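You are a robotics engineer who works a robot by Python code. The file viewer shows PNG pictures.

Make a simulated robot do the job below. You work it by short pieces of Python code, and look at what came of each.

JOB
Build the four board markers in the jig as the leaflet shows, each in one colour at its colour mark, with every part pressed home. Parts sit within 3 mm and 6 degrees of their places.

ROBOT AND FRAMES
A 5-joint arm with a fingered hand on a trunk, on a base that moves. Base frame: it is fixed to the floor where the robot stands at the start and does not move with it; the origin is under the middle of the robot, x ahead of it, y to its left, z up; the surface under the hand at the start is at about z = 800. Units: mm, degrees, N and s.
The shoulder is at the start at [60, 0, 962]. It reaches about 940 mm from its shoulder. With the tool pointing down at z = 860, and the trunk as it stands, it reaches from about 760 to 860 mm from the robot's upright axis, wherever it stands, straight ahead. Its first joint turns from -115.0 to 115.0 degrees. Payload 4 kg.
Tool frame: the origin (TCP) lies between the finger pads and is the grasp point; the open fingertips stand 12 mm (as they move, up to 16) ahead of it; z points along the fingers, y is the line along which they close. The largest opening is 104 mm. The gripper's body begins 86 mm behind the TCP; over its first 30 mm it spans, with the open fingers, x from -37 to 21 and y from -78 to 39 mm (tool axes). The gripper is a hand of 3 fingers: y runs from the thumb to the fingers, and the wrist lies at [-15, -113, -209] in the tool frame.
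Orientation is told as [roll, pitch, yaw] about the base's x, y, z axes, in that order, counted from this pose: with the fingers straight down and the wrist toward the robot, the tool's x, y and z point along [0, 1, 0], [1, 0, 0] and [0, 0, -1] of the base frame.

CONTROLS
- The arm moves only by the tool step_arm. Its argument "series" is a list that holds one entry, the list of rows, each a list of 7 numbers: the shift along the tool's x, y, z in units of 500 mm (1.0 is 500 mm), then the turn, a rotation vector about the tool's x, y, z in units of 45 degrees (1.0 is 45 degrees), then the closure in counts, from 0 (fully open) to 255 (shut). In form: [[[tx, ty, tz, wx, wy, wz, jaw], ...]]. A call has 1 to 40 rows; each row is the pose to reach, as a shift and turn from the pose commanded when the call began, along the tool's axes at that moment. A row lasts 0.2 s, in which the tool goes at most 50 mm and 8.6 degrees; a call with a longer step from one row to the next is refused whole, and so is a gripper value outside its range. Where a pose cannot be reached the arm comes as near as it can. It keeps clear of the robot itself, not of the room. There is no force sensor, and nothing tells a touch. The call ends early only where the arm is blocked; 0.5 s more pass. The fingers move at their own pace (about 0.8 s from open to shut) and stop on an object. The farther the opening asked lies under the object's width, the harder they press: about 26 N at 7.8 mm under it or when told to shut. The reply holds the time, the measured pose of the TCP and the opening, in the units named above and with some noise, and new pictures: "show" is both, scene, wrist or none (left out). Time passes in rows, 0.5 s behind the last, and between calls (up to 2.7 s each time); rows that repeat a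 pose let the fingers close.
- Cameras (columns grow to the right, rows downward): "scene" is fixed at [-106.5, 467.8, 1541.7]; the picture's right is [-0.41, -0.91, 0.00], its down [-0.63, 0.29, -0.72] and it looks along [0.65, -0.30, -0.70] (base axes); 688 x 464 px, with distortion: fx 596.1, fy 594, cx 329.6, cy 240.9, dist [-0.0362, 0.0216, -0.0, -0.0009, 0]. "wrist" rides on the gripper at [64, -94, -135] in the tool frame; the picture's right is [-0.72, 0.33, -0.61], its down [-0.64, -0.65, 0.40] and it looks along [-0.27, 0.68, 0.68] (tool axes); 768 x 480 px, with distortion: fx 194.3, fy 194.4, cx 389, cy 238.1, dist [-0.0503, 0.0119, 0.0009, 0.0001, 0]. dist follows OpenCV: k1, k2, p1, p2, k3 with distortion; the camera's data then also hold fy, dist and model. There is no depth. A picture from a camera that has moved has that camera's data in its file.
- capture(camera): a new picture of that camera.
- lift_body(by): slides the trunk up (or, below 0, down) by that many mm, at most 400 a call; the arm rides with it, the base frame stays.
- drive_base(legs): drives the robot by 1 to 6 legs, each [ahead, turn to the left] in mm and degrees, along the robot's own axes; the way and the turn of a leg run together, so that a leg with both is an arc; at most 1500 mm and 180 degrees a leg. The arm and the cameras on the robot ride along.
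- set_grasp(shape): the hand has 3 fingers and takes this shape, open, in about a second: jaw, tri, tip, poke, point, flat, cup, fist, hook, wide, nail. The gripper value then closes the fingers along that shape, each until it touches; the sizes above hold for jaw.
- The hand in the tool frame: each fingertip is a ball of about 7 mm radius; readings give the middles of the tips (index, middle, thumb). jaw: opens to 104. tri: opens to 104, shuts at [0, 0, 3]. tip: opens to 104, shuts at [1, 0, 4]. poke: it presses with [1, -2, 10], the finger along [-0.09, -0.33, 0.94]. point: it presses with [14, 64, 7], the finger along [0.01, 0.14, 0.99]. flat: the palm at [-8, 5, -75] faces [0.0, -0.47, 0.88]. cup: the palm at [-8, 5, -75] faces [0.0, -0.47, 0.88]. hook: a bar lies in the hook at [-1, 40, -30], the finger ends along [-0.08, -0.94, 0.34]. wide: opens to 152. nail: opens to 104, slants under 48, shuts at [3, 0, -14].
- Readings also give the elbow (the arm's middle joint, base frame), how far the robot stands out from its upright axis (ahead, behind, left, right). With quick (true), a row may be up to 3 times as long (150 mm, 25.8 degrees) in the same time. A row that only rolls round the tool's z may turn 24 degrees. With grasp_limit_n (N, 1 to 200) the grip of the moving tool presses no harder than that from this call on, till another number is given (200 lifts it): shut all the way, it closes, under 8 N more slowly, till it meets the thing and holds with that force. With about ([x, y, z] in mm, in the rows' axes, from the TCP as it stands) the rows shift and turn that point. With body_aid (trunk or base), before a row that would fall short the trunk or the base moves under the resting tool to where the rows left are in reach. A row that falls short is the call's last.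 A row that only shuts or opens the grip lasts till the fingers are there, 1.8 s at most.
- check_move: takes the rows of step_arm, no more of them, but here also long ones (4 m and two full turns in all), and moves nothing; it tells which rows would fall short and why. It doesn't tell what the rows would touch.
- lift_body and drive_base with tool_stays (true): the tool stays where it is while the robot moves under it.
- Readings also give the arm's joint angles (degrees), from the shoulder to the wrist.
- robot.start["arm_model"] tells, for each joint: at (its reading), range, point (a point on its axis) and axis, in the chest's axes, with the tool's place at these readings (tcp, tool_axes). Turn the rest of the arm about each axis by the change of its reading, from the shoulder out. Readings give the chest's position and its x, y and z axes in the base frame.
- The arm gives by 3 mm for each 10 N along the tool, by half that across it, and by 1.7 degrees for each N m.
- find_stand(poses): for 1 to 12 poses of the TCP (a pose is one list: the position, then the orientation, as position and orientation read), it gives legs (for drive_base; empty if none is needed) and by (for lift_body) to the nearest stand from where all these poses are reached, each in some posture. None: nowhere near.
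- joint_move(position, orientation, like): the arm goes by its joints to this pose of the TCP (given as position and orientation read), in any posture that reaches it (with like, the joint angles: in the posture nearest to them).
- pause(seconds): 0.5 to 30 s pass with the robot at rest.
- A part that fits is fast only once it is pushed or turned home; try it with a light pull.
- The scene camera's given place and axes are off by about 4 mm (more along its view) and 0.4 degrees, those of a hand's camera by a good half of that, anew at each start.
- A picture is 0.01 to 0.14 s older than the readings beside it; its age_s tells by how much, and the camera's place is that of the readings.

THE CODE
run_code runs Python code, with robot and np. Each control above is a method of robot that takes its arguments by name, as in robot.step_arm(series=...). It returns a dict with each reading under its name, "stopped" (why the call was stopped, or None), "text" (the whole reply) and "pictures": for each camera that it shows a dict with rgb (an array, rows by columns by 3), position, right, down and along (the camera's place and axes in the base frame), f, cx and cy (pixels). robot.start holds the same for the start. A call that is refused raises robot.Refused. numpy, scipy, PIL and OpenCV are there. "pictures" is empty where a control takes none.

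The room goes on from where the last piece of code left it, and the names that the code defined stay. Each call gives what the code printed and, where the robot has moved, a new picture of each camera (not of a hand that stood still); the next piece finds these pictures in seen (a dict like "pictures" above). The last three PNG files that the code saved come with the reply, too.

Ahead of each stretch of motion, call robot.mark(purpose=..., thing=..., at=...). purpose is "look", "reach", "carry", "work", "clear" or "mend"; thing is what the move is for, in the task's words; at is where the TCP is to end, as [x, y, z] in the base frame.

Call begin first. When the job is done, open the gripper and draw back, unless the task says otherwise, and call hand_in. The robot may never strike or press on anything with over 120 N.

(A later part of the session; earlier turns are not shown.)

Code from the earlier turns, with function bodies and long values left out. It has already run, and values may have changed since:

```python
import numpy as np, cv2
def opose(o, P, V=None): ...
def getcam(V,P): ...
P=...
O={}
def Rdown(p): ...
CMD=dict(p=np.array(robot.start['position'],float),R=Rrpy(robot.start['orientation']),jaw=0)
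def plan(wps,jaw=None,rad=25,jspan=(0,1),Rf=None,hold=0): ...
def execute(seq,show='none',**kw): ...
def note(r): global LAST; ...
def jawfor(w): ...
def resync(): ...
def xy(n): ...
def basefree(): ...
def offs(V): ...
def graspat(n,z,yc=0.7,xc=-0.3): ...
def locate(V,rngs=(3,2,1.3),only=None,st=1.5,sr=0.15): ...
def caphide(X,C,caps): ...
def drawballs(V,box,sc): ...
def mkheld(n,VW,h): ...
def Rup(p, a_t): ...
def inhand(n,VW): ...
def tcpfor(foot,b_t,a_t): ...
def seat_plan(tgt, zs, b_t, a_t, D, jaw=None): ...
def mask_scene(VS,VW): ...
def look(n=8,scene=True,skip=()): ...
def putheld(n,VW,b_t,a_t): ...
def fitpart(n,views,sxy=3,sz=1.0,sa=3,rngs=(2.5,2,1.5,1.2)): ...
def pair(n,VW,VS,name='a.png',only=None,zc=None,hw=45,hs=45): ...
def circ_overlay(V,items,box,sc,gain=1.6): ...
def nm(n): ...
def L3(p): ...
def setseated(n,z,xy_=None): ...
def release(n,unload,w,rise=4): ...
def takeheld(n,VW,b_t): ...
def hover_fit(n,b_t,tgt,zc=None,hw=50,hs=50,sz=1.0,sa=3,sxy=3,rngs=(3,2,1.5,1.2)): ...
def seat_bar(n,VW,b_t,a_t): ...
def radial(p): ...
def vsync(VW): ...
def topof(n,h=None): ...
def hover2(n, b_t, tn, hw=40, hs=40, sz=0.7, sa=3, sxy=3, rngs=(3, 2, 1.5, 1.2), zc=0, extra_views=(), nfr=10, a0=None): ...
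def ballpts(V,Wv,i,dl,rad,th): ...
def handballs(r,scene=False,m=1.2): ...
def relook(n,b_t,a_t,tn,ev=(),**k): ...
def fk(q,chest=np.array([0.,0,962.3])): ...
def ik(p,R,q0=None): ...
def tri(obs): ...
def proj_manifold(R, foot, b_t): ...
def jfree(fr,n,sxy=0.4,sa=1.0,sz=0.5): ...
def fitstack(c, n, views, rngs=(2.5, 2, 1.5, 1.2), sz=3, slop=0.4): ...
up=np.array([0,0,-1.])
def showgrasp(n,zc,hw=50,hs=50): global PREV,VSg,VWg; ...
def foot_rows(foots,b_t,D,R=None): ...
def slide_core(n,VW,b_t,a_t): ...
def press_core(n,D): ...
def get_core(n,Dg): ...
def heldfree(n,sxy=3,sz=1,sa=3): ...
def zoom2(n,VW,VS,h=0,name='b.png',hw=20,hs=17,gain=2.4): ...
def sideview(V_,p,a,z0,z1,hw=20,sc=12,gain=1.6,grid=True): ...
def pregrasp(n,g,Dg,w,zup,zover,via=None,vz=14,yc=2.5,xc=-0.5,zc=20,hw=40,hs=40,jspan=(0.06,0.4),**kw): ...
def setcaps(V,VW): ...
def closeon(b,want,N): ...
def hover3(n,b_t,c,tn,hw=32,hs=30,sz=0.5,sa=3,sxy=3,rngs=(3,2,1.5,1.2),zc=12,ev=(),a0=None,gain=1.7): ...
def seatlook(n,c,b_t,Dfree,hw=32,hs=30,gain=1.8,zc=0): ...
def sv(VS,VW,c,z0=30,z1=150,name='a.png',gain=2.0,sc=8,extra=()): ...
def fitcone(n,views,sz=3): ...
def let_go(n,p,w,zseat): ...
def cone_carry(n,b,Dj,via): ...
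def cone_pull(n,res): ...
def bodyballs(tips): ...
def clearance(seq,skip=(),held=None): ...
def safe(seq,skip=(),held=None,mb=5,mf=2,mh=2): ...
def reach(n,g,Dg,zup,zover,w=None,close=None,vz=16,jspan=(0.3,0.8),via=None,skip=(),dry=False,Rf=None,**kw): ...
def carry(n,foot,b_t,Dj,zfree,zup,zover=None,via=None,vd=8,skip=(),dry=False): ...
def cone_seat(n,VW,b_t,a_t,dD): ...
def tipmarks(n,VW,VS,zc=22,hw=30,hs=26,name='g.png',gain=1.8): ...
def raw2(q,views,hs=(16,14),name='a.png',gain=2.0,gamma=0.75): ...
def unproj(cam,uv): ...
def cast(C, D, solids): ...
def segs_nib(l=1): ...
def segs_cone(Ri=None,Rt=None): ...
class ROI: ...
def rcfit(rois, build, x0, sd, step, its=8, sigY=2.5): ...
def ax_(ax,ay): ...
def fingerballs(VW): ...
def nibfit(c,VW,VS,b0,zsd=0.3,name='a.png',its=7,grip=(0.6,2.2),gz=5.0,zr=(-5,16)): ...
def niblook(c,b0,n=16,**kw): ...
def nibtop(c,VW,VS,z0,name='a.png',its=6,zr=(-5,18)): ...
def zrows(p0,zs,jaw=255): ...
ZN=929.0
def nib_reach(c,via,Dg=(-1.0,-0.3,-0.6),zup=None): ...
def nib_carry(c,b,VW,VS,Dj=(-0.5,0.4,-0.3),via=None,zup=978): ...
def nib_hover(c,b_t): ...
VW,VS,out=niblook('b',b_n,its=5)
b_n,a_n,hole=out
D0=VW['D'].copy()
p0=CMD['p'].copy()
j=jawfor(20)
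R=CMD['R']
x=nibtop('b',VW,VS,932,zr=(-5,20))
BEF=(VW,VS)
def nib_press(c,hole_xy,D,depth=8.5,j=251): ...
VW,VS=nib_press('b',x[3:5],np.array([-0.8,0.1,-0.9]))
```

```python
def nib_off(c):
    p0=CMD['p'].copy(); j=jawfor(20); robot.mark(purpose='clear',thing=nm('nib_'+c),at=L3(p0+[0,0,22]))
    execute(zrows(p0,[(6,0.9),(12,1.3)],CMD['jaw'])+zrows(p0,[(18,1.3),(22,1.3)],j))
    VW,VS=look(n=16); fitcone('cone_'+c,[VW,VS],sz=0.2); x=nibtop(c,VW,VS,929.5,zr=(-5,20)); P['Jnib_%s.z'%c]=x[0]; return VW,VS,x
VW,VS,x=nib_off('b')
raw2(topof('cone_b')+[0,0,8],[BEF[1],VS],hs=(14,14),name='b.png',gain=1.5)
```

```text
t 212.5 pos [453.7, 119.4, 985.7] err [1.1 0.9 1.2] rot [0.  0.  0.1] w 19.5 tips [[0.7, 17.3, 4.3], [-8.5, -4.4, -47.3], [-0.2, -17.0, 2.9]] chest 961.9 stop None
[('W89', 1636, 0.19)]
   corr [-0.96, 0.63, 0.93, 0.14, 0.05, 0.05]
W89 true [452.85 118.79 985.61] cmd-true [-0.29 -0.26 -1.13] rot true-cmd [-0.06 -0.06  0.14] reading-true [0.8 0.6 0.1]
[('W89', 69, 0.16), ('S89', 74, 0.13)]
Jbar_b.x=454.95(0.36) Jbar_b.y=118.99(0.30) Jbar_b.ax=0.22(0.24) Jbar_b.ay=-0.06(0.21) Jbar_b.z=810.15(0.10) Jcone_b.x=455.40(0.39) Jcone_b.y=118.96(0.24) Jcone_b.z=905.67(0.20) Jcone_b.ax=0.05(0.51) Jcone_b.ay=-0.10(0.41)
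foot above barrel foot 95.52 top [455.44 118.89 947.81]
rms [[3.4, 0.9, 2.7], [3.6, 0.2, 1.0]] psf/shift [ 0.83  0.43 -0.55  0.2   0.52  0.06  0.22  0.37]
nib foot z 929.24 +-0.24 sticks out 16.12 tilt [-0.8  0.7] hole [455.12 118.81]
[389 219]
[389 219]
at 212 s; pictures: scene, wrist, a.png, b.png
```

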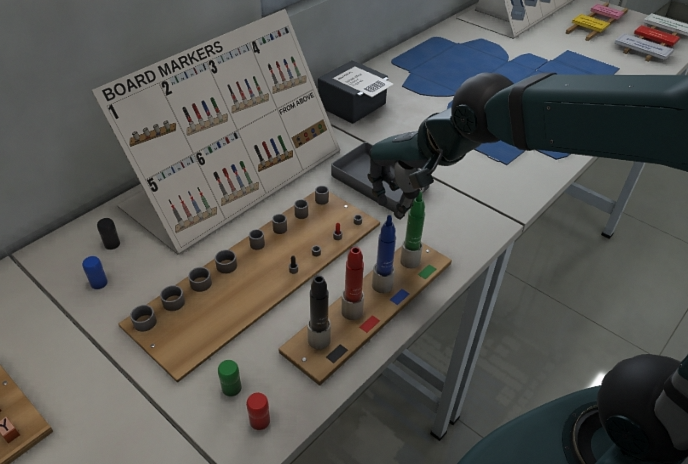

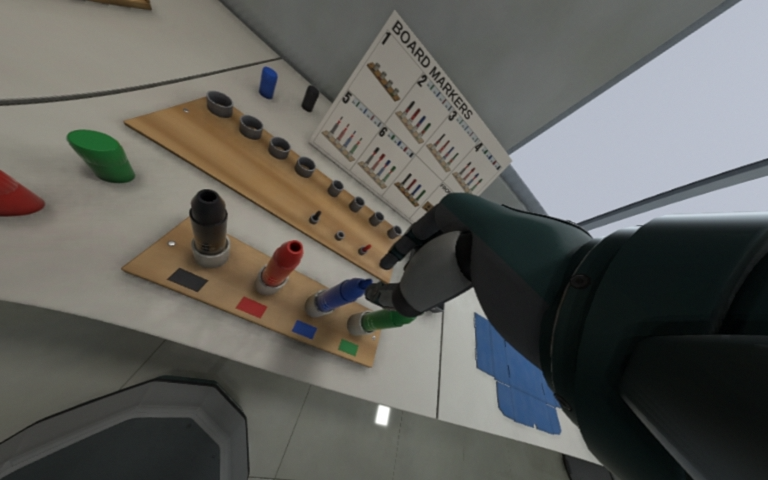

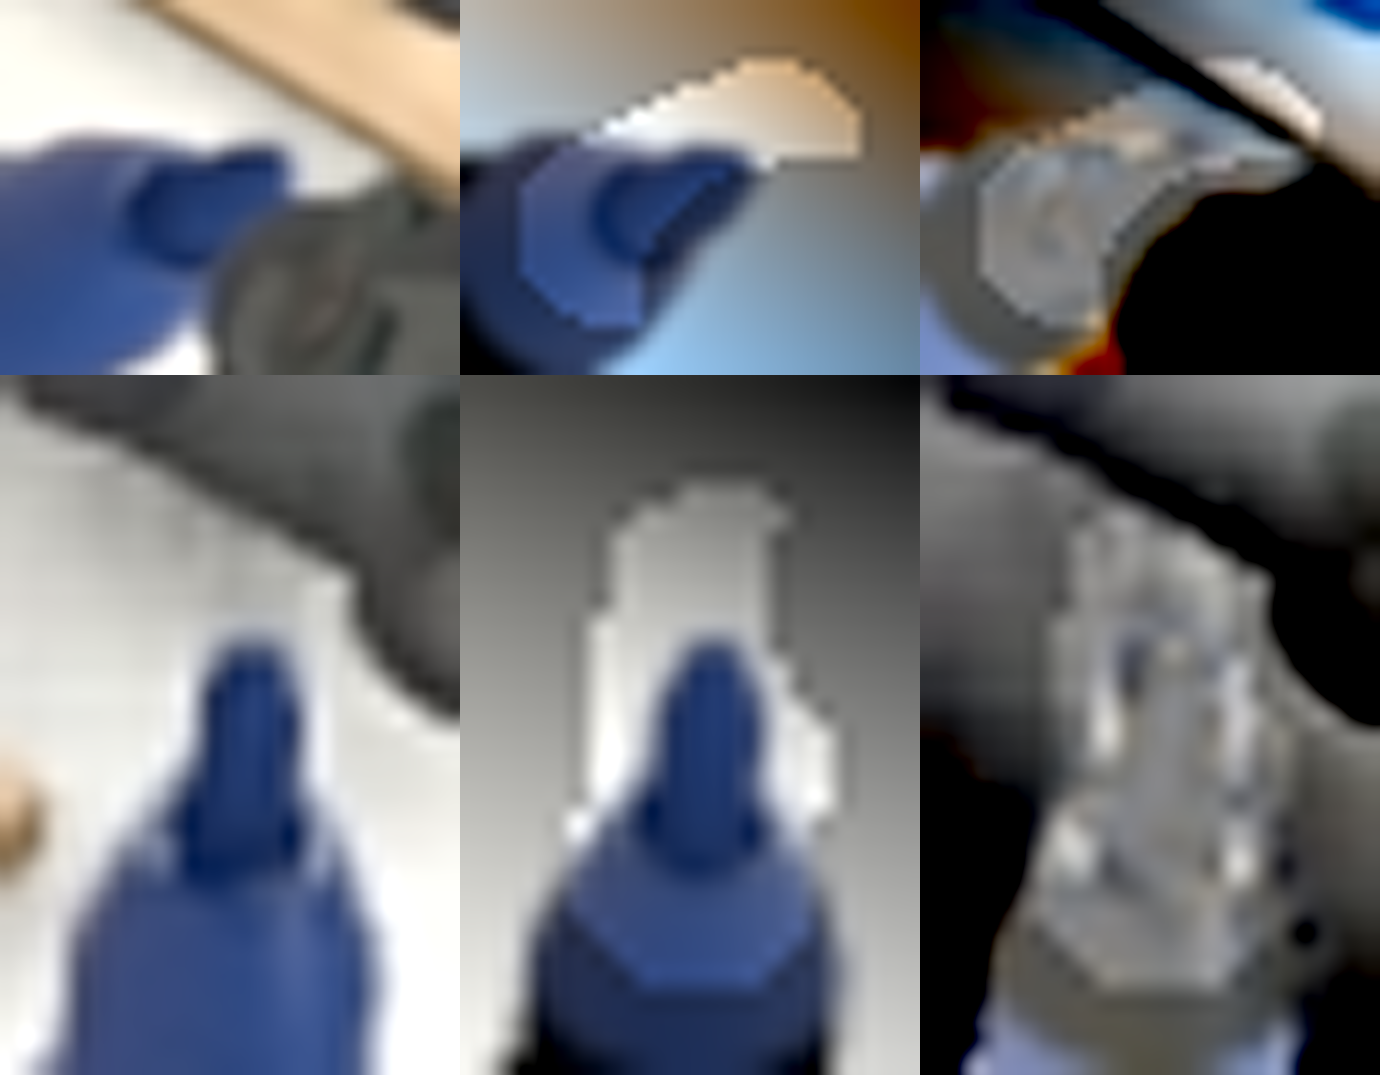

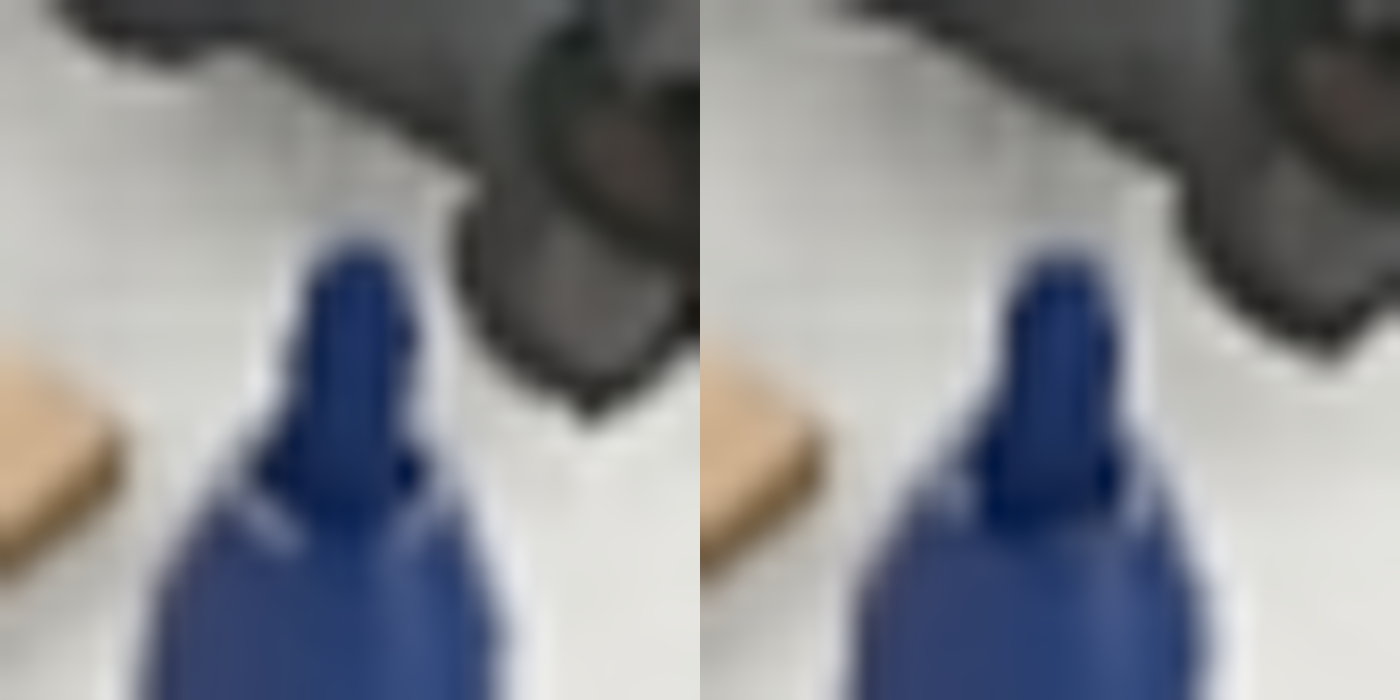

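```python
S_before=VS; W_before=VW
hole=np.r_[(x[3:5]+topof('cone_b')[:2])/2,ZN]; q=tcpfor(hole,np.array([0.5,1.6,33.0]),up)+np.array([-0.9,0,-0.9])
robot.mark(purpose='work',thing=nm('nib_b'),at=L3(q))
execute(plan([(q,12)],jaw=jawfor(15),jspan=(0,0.6)))
r=execute([(CMD['p'],CMD['R'],255)],grasp_limit_n=4)
p0=CMD['p'].copy(); execute(zrows(p0,[(2.5,0),(5,0)]))
VW,VS=look(n=10); sv(VS,VW,'b',z0=30,z1=165,extra=(S_before,W_before),gain=1.7,sc=7)
```

```text
t 213.6 pos [453.0, 118.5, 961.2] err [0.  0.5 0.1] rot [-0.1  0.1  0.1] w 12.6 tips [[0.0, 15.1, 4.1], [-9.4, -3.5, -47.1], [-0.2, -14.6, 3.0]] chest 961.9 stop None
t 214.9 pos [453.0, 118.6, 961.5] err [0.  0.6 0.4] rot [-0.1 -0.   0.1] w 0.0 tips [[1.2, 8.1, 4.8], [-9.0, -4.2, -51.9], [0.0, -10.9, 3.1]] chest 961.9 stop None
t 215.7 pos [453.5, 117.9, 966.5] err [ 0.5 -0.1  0.4] rot [-0.1  0.1  0.1] w 0.0 tips [[1.8, 7.0, 5.1], [-9.0, -3.2, -55.5], [0.0, -10.9, 3.1]] chest 961.9 stop None
[('W90', 1690, 0.2)]
   corr [0.41, -0.06, 0.85, 0.04, 0.01, 0.04]
W90 true [453.13 118.05 966.24] cmd-true [-0.17 -0.08 -0.14] rot true-cmd [-0.12 -0.06  0.19] reading-true [ 0.4 -0.1  0.3]
at 216 s; pictures: scene, wrist, a.png
```

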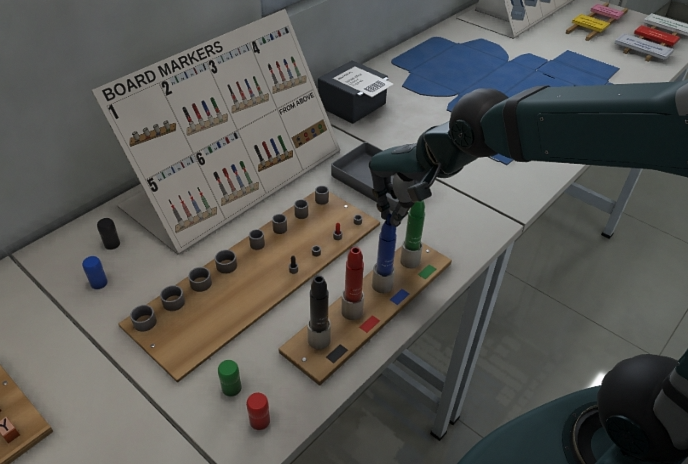

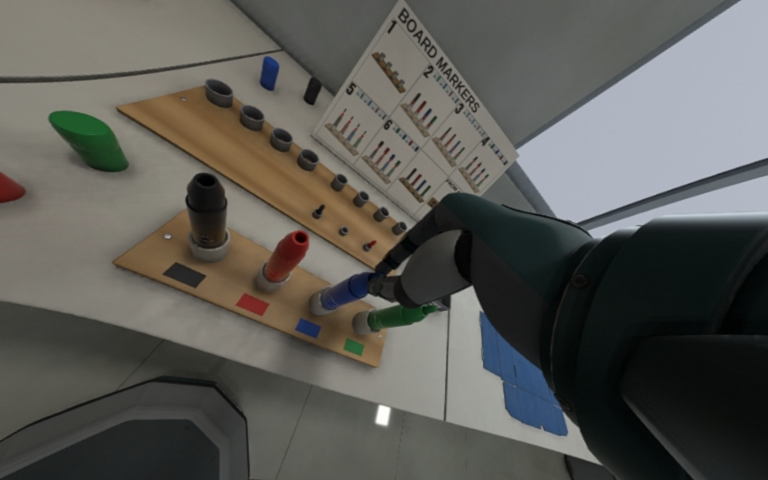

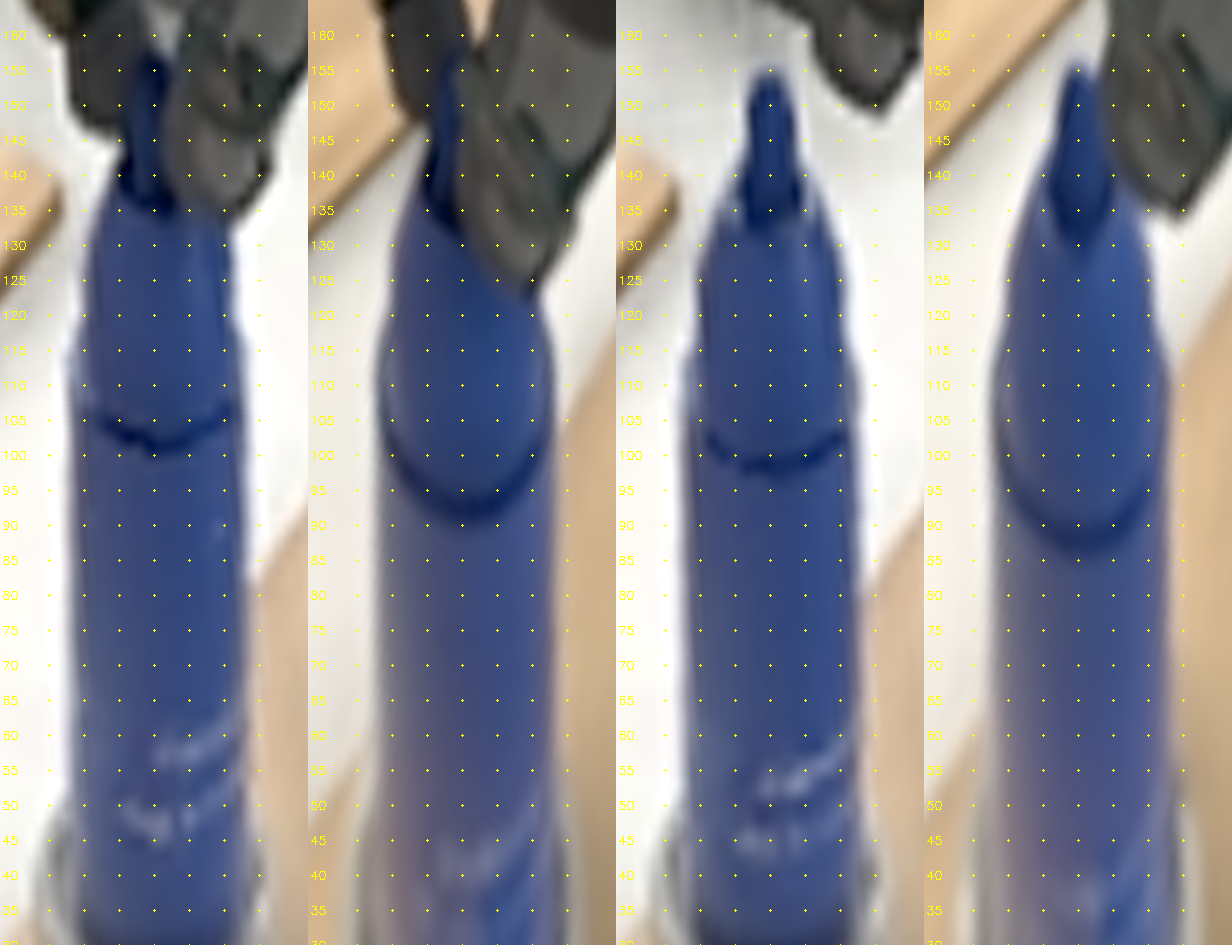

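```python
p0=CMD['p'].copy(); j=jawfor(20); robot.mark(purpose='clear',thing=nm('nib_b'),at=L3(p0+[0,0,15]))
q=p0+[0.3,0.5,-4.6]
execute([(q,Rdown(q),255),(q,Rdown(q),j),(q+[0,0,3],Rdown(q),j)],grasp_limit_n=4)
t=np.array(LAST['fingertips']); assert t[0,1]-t[2,1]>28
P['Jnib_b.z']=ZN
def nib_reach(c,via,Dg=(-1.4,-0.5,-0.6),zup=None,skip=()):
    n='nib_'+c; g=graspat(n,P['zb']+31,yc=1.8,xc=0.5); q=g+np.array(Dg); p0=CMD['p'].copy()
    wps=([] if zup is None else [(np.r_[p0[:2],zup],25,8)])+[(np.array(v,float),45,60) for v in np.atleast_2d(via)]+[(np.r_[q[:2],880],45,14),(q,14)]
    seq=plan(wps,jaw=jawfor(20),jspan=(0,0.3)); safe(seq,skip=[n,'hn_'+c,*skip]); robot.mark(purpose='reach',thing=nm(n),at=L3(g))
    execute(seq,grasp_limit_n=200)
    VW,VS=look(n=10); b=VW['cR'].T@(opose(O[n],P)[0]-VW['_pt']); print('in hand',b.round(2)); tipmarks(n,VW,VS); return VW,VS,b
VW,VS,b=nib_reach('r',(540,128,985),zup=988)
```

```text
t 217.5 pos [453.9, 118.2, 963.9] err [ 0.6 -0.3 -0.6] rot [-0.1  0.1  0. ] w 19.0 tips [[0.0, 17.8, 3.9], [-8.5, -3.6, -47.7], [-0.4, -18.5, 2.7]] chest 961.9 stop None
clear {'fingers': (6.5, 'nib_b', [453.0, 118.0, 964.0]), 'body': (25.7, 'nib_b', [588.0, 136.0, 837.0])}
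t 219.8 pos [589.1, 136.4, 838.7] err [0.6 0.8 2.1] rot [ 0.  -0.1 -0.1] w 19.3 tips [[0.0, 17.8, 3.9], [-8.5, -3.6, -47.7], [-0.4, -18.5, 2.7]] chest 961.9 stop None
[('W91', 1152, 0.15)]
   corr [-0.78, 1.29, 0.93, 0.0, 0.05, 0.02]
W91 true [589.3  136.52 837.15] cmd-true [-0.85 -0.9  -0.54] rot true-cmd [-0.04 -0.18  0.08] reading-true [-0.2 -0.1  1.5]
in hand [-0.01  2.24 30.94]
at 220 s; pictures: scene, wrist, g.png
```

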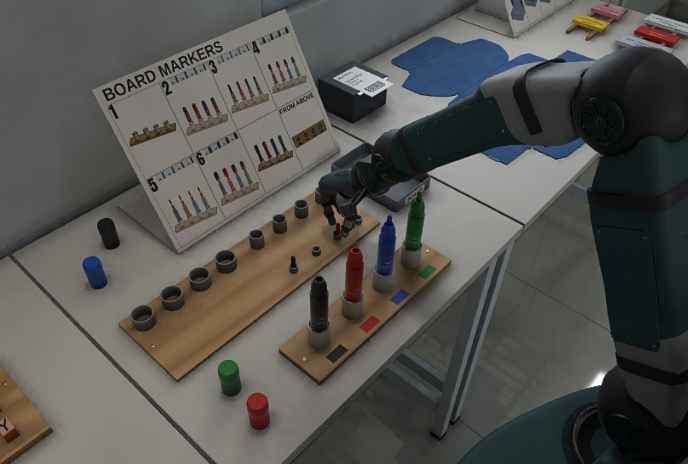

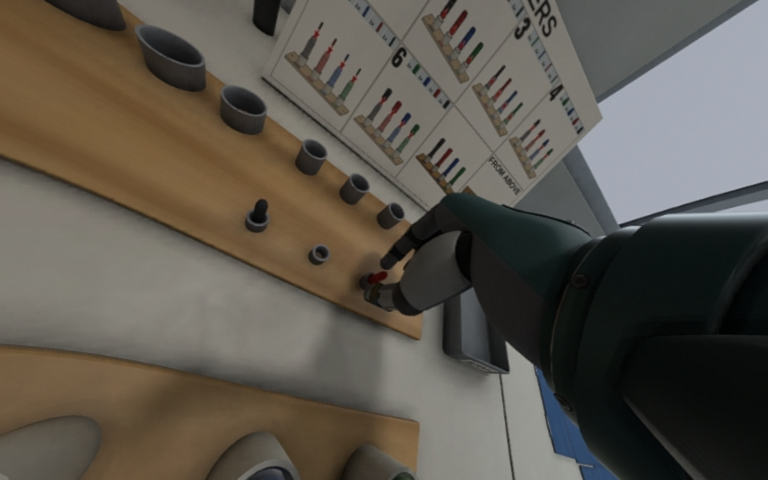

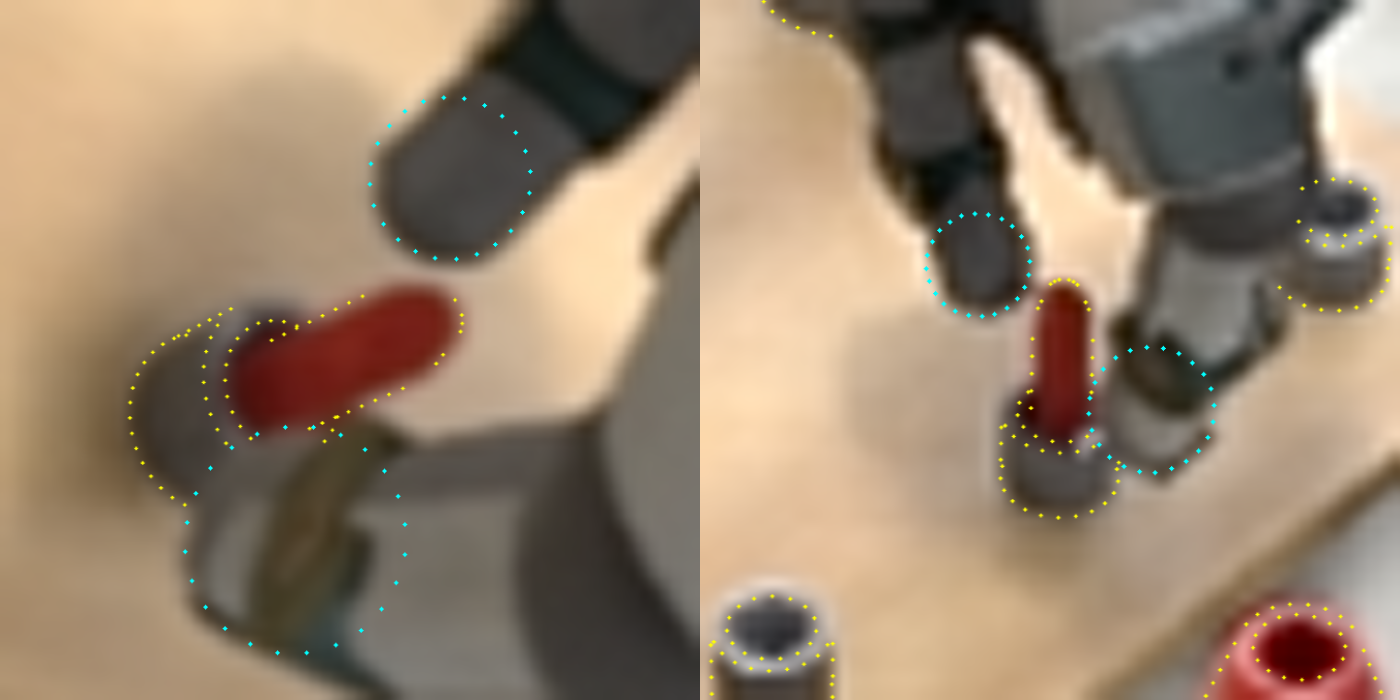

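```python
def pinch(): t=np.array(LAST['fingertips']); return t[0,1]-t[2,1]
def nib_carry(c,b,VW,VS,Dj=(-1.0,0.4,0.2),via=None,zup=978):
    n='nib_'+c; fitcone('cone_'+c,[VS],sz=0.2)
    r=closeon(b,b,4); assert 16.5<pinch()<24
    b_t=np.array([b[0]*0.5,0.1,b[2]+0.15]); t=topof('cone_'+c); t[:2]=(t[:2]+xy('cup_'+c))/2
    carry(n,t+[0,0,2.6],b_t,np.array(Dj),14,zup,995,vd=6,via=via)
    return nib_hover(c,b_t)
VW,VS,out=nib_carry('r',b,VW,VS)
```

```text
[('S91', 86, 0.12)]
Jbar_r.x=425.25(0.37) Jbar_r.y=188.46(0.32) Jbar_r.ax=-0.33(0.25) Jbar_r.ay=0.02(0.22) Jbar_r.z=810.15(0.10) Jcone_r.x=424.64(0.42) Jcone_r.y=188.42(0.30) Jcone_r.z=905.69(0.20) Jcone_r.ax=-0.24(0.52) Jcone_r.ay=0.15(0.47)
foot above barrel foot 95.54 top [424.46 188.53 947.83]
t 221.1 pos [589.0, 136.3, 839.0] err [0.5 0.7 2.4] rot [ 0.  -0.1 -0.1] w 0.0 tips [[0.5, 10.2, 5.3], [-8.2, -3.9, -51.0], [0.2, -8.9, 4.5]] chest 961.9 stop None
clear {'fingers': (21.5, 'cone_r', [424.0, 189.0, 982.0]), 'body': (25.7, 'nib_b', [588.0, 136.0, 837.0]), 'held': (2.8, 'cone_r', [424.0, 189.0, 982.0])}
t 223.8 pos [425.2, 186.4, 983.5] err [ 1.4 -2.5  1.8] rot [ 0.   0.  -0.3] w 0.0 tips [[0.5, 8.9, 4.7], [-7.4, -3.3, -55.2], [0.2, -8.9, 4.5]] chest 961.9 stop None
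[('W92', 1336, 0.17)]
   corr [-0.58, -0.86, 1.18, 0.12, 0.01, 0.01]
W92 true [424.15 187.12 982.85] cmd-true [-0.37  1.73 -1.14] rot true-cmd [-0.02 -0.02 -0.25] reading-true [ 1.  -0.7  0.6]
[('W92', 85, 0.13), ('S92', 86, 0.14)]
Jbar_r.x=425.26(0.36) Jbar_r.y=188.45(0.27) Jbar_r.ax=-0.19(0.22) Jbar_r.ay=-0.02(0.19) Jbar_r.z=810.15(0.10) Jcone_r.x=424.93(0.35) Jcone_r.y=188.38(0.20) Jcone_r.z=905.69(0.19) Jcone_r.ax=-0.18(0.49) Jcone_r.ay=0.09(0.36)
foot above barrel foot 95.54 top [424.8  188.45 947.83]
[370 281]
[356 243]
rms [[2.6, 1.3, 2.4], [3.6, 0.9, 2.1]] psf/shift [ 0.69 -0.35  0.05 -0.07  0.52  0.07  0.22 -0.22]
foot-hole [ 1.57 -0.34] +- [0.29 0.13] gap 4.00 hole [424.71 188.33] Ri,Rt [4.78 6.52] in hand [-0.13  2.3  31.03] tilt [ 1.8 -0.7] grip pt [0.68 1.99 5.  ]
at 224 s; pictures: scene, wrist, b.png, a.png
```

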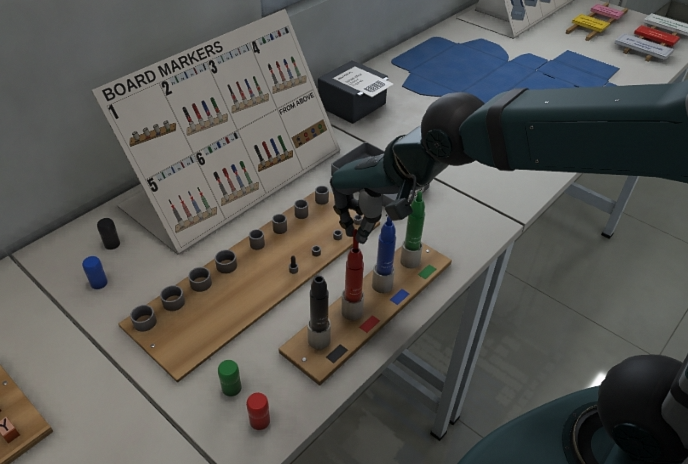

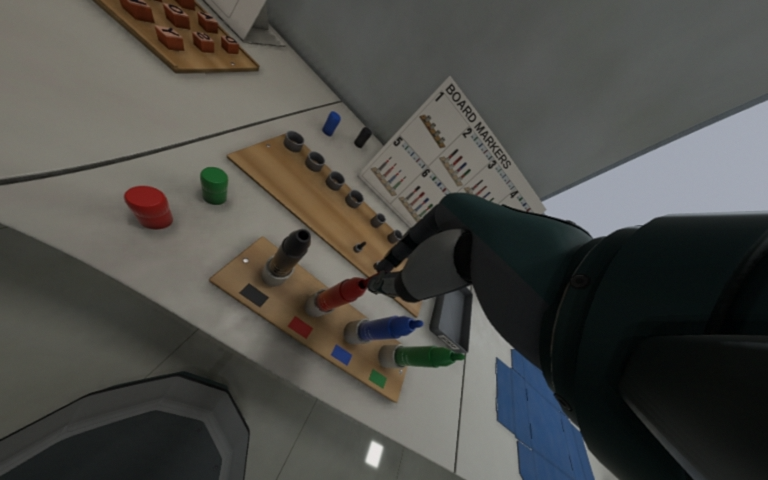

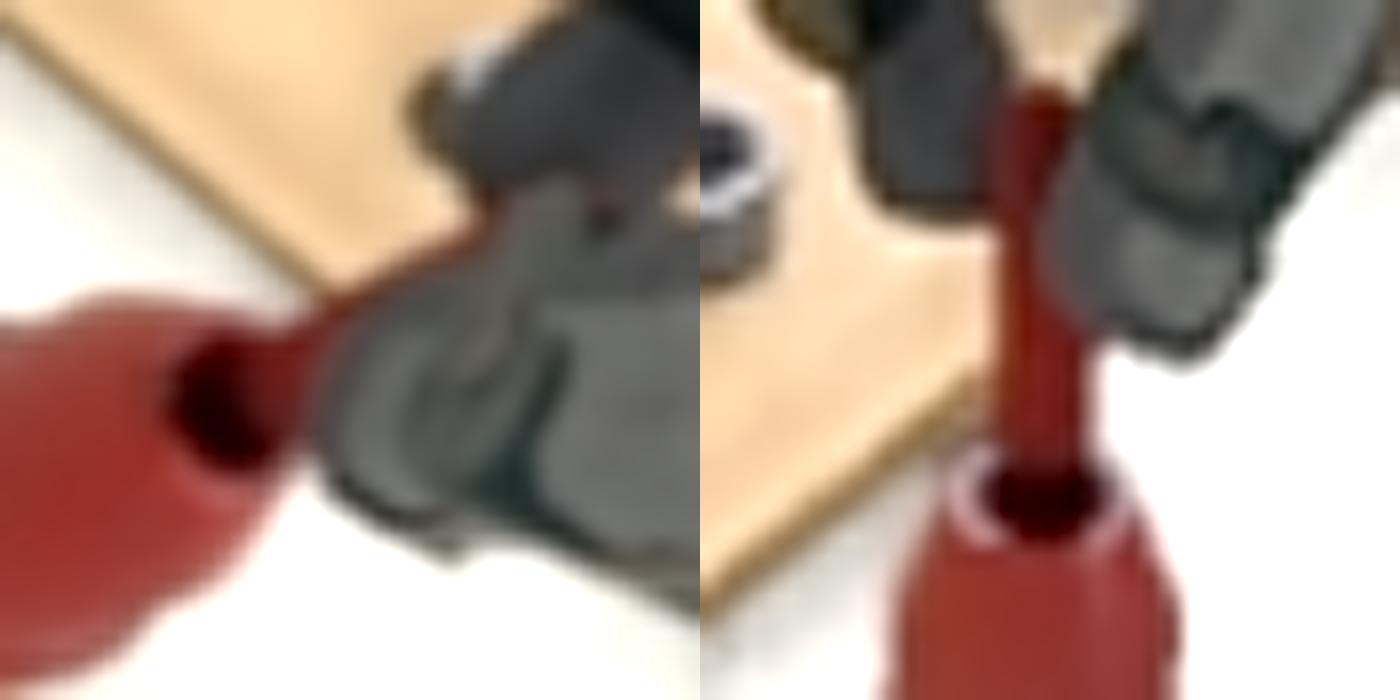

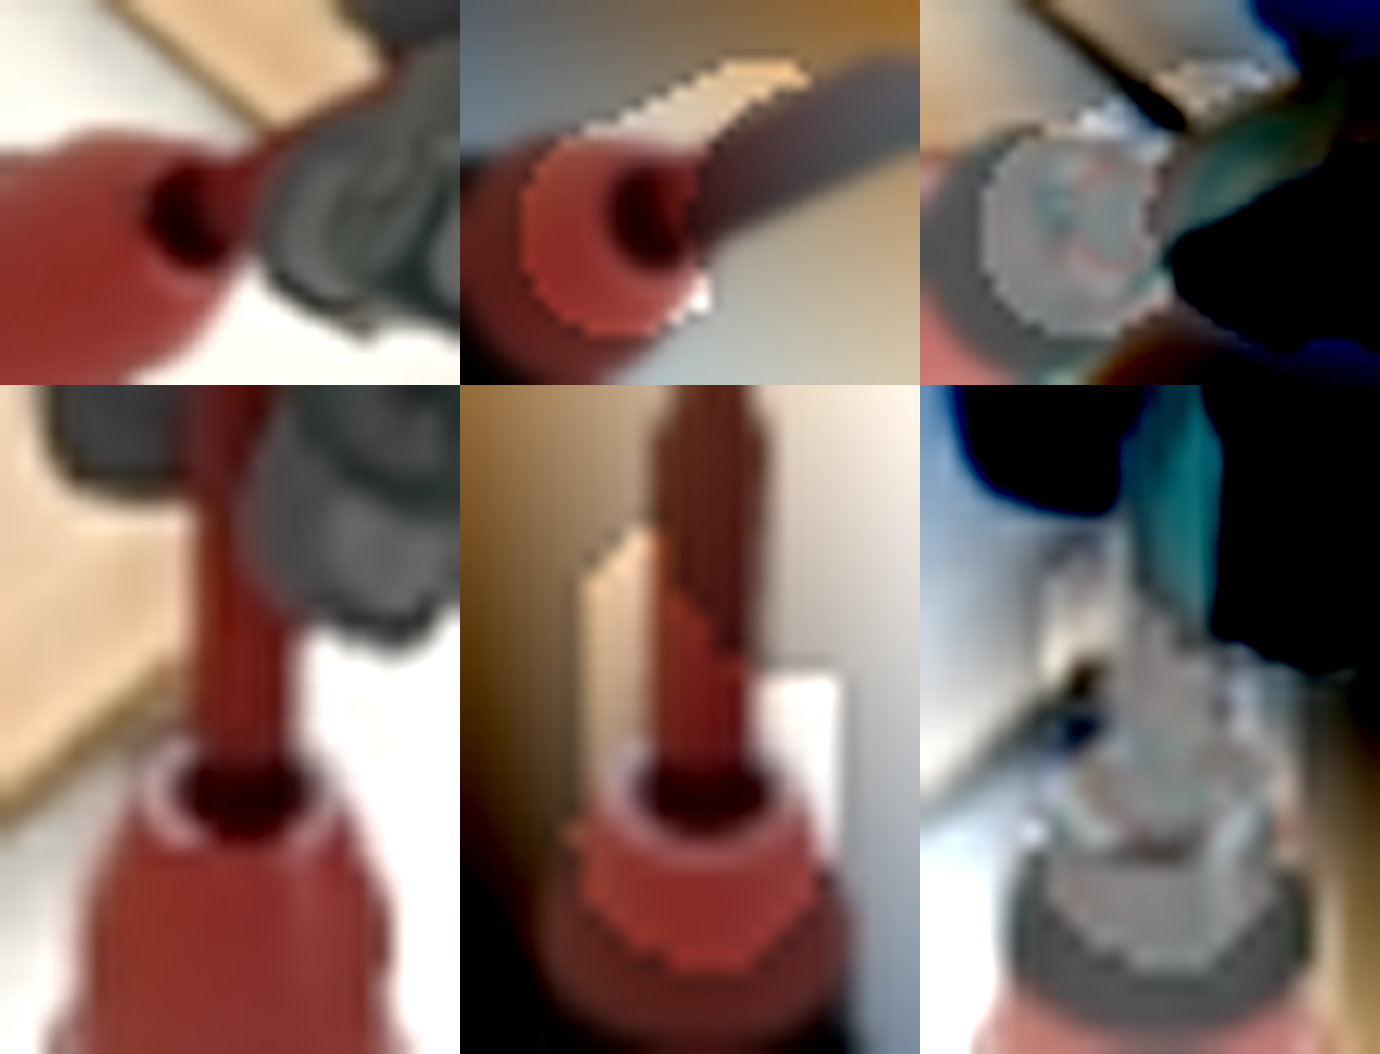

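```python
b_n,a_n,hole=out
D=VW['D']+np.array([0,-0.3,0.1])
execute(foot_rows([hole+[0,0,1.2]],b_n,D))
VW,VS,out=niblook('r',b_n,its=5)
```

```text
t 224.4 pos [423.0, 189.1, 978.5] err [ 0.8  0.2 -0.5] rot [ 0.1  0.  -0.3] w 0.0 tips [[0.5, 8.9, 4.7], [-7.4, -3.3, -55.2], [0.2, -8.9, 4.5]] chest 961.9 stop None
[('W93', 1325, 0.17)]
   corr [-0.33, -0.43, 1.64, -0.01, 0.0, 0.07]
W93 true [422.81 188.12 979.96] cmd-true [-0.6   0.78 -0.94] rot true-cmd [ 0.09  0.   -0.29] reading-true [ 0.2  1.  -1.5]
rms [[2.5, 0.7, 1.9], [3.2, 0.9, 1.8]] psf/shift [ 0.69 -0.21  0.03 -0.31  0.52  0.03 -0.1  -0.07]
foot-hole [0.53 0.6 ] +- [0.3  0.15] gap 1.15 hole [424.67 188.81] Ri,Rt [4.73 6.59] in hand [ 0.14  2.71 30.98] tilt [ 0.4 -1.5] grip pt [0.31 2.02 5.  ]
at 224 s; pictures: scene, wrist, a.png
```

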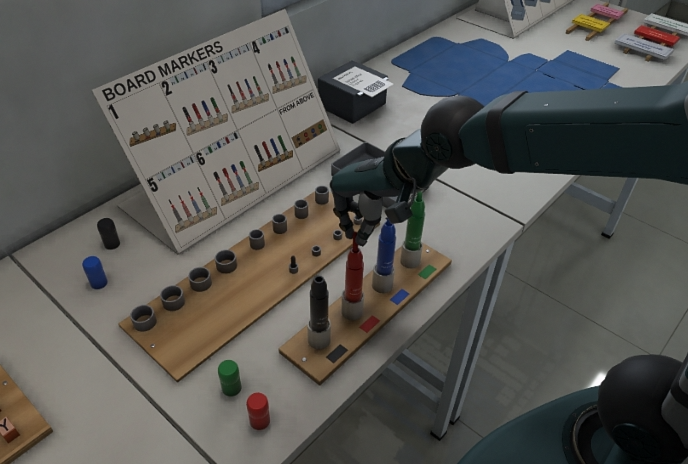

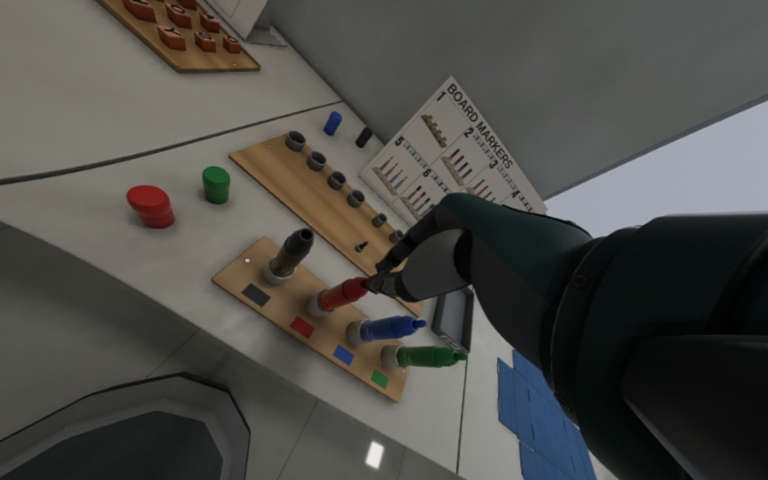

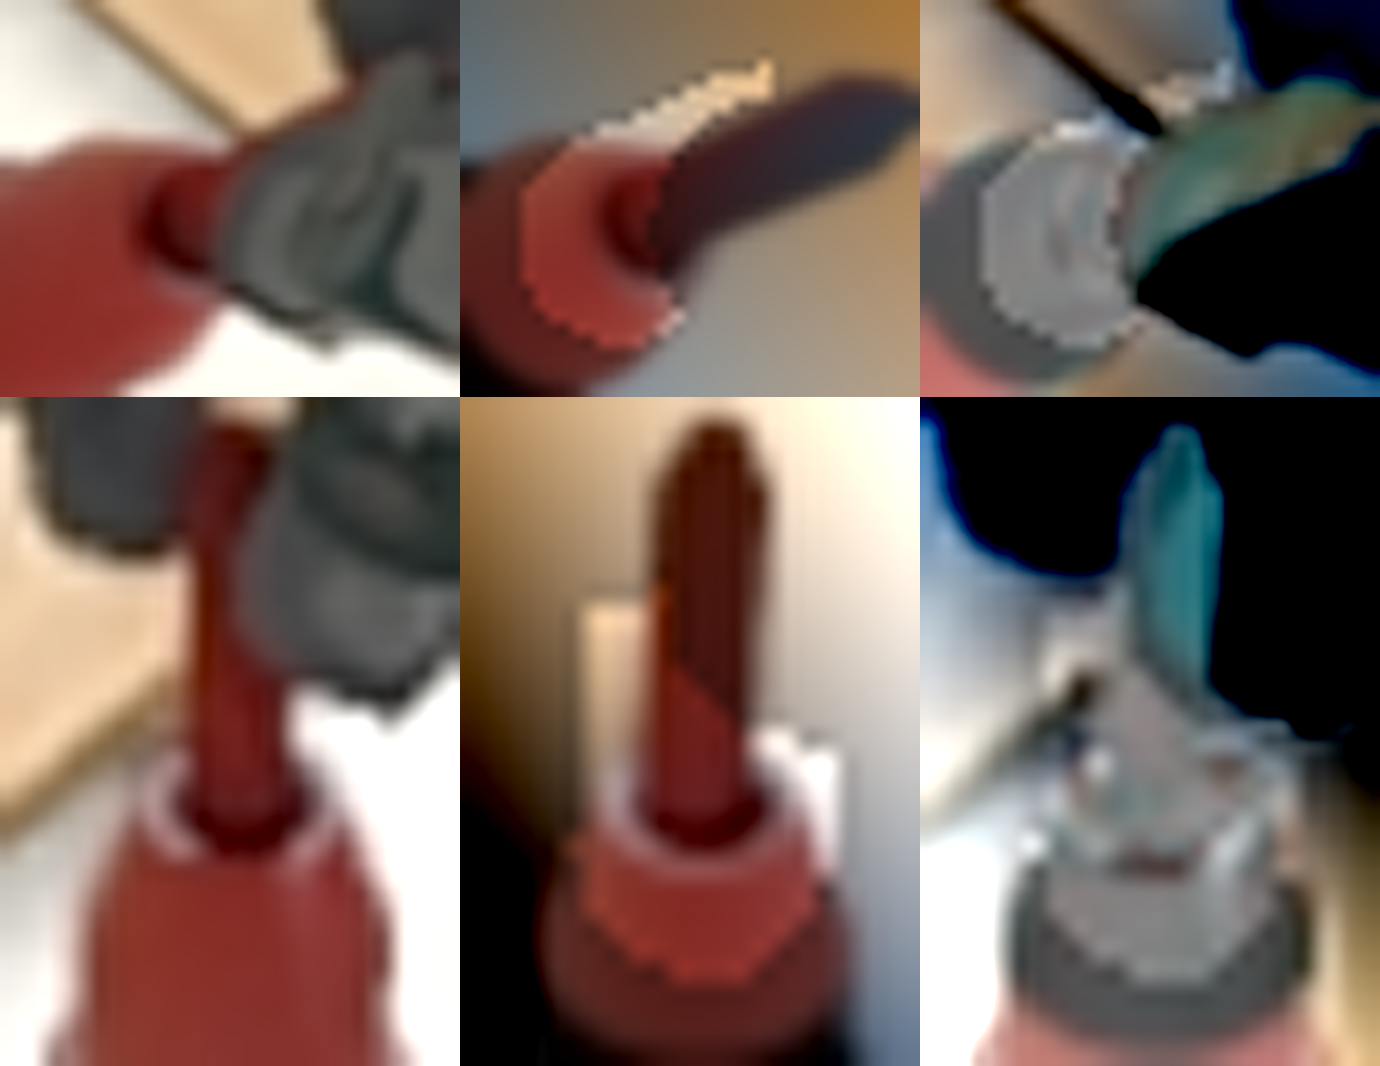

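```python
def nib_in(c,out,VW,lean=0.0,k=1.1):
    b_n,a_n,hole=out; D0=VW['D'].copy(); getcam(VW,P); f=VW['_pt']+VW['cR']@b_n; e=np.r_[hole[:2]-f[:2],0]*k; gap=f[2]-hole[2]
    p0=CMD['p']+e; n='nib_'+c; robot.mark(purpose='work',thing=nm(n),at=L3(p0+[0,0,-15]))
    execute(zrows(p0,[(-max(gap-0.8,0.1),0),(-gap-1.2,0),(-gap-5,-3*lean),(-gap-10.5,-9*lean)]))
    O[n]['gone']=True; VW,VS=look(n=10); O[n].pop('gone'); print('deflection',(D0-VW['D']).round(2),'foot by hand',VW['_pt'][2]-b_n[2]); putheld(n,VW,b_n,up)
    raw2(topof('cone_'+c)+[0,0,10],[VW,VS],hs=(22,18)); return VW,VS
VW,VS=nib_in('r',out,VW)
```

```text
t 225.7 pos [421.7, 187.0, 969.0] err [ 0.1 -1.2  1.6] rot [ 0.1  0.  -0.3] w 0.0 tips [[0.5, 8.9, 4.7], [-7.4, -3.3, -55.2], [0.2, -8.9, 4.5]] chest 961.9 stop None
[('W94', 1342, 0.19)]
   corr [-0.36, -0.74, 1.36, 0.07, -0.04, 0.04]
W94 true [421.41 187.1  968.18] cmd-true [ 0.21  1.14 -0.82] rot true-cmd [ 0.04  0.03 -0.27] reading-true [ 0.3 -0.1  0.8]
deflection [-0.81 -0.36 -0.12] foot by hand 937.2045847743643
[378 276]
[355 245]
at 226 s; pictures: scene, wrist, a.png
```

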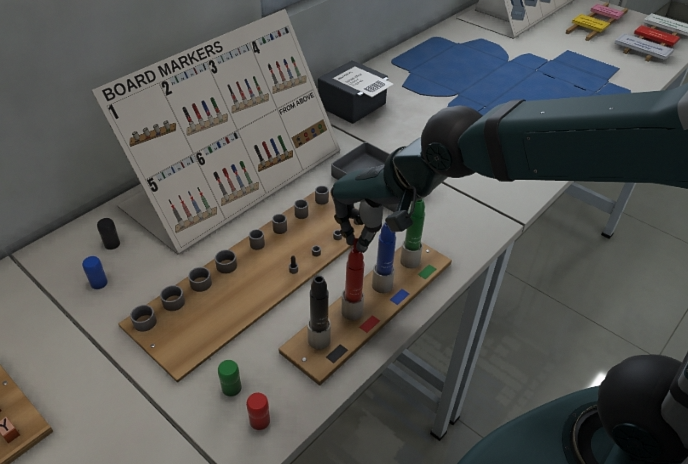

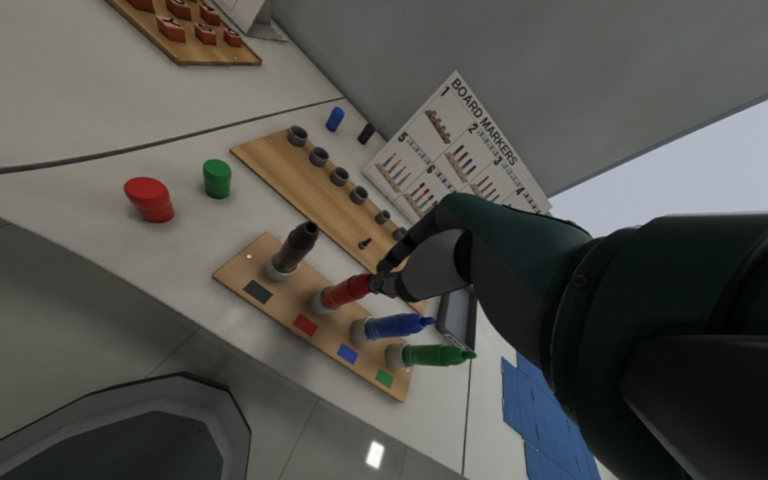

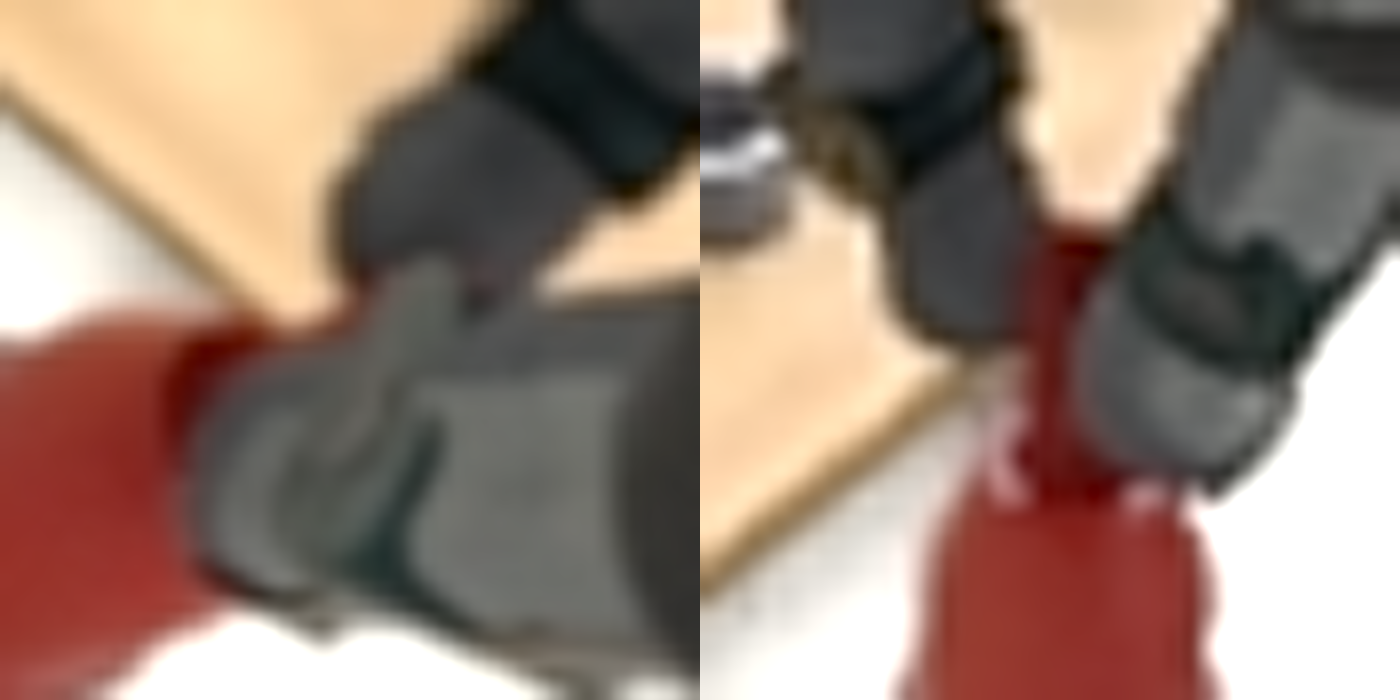

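```python
def nib_rel(c,e=(0,0)):
    n='nib_'+c; p0=CMD['p']+np.r_[e,0]; j=jawfor(17); zt=981.0-0.8
    execute(zrows(p0,[(-3,0)],255)+zrows(p0,[(-3,0),(-3,0),(4,0),(zt-p0[2],0)],j))
    setseated(n,930.8); P['J'+n+'.x'],P['J'+n+'.y']=topof('cone_'+c)[:2]; O[n]['nofit']=True
    VW,VS=look(n=14); fitcone('cone_'+c,[VW,VS],sz=0.2); x=nibtop(c,VW,VS,931.5,zr=(-5,20),its=5); return VW,VS,x
VW,VS,x=nib_rel('r',(0.8,0.5))
```

```text
t 227.7 pos [422.0, 189.3, 982.2] err [-0.4  0.6  2. ] rot [ 0.2  0.1 -0.3] w 15.3 tips [[-0.5, 16.4, 4.5], [-8.8, -3.0, -48.0], [0.1, -16.9, 3.1]] chest 961.9 stop None
[('W95', 1294, 0.17)]
   corr [-1.12, -0.22, 1.14, 0.03, -0.06, 0.08]
W95 true [422.17 188.71 981.53] cmd-true [ 0.25  0.03 -1.33] rot true-cmd [ 0.15  0.   -0.23] reading-true [-0.2  0.6  0.7]
[('W95', 70, 0.13), ('S95', 80, 0.15)]
Jbar_r.x=425.30(0.37) Jbar_r.y=188.39(0.28) Jbar_r.ax=-0.17(0.25) Jbar_r.ay=-0.04(0.20) Jbar_r.z=810.15(0.10) Jcone_r.x=425.00(0.39) Jcone_r.y=188.26(0.21) Jcone_r.z=905.70(0.19) Jcone_r.ax=-0.17(0.53) Jcone_r.ay=0.18(0.41)
foot above barrel foot 95.55 top [424.88 188.39 947.84]
rms [[2.5, 1.0, 2.5], [3.8, 0.8, 2.0]] psf/shift [ 0.76  0.52  0.4  -0.26  0.77  0.76 -0.07 -0.1 ]
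nib foot z 930.58 +-0.29 sticks out 17.43 tilt [0.2 0.6] hole [425.07 188.27]
at 228 s; pictures: scene, wrist, a.png
```

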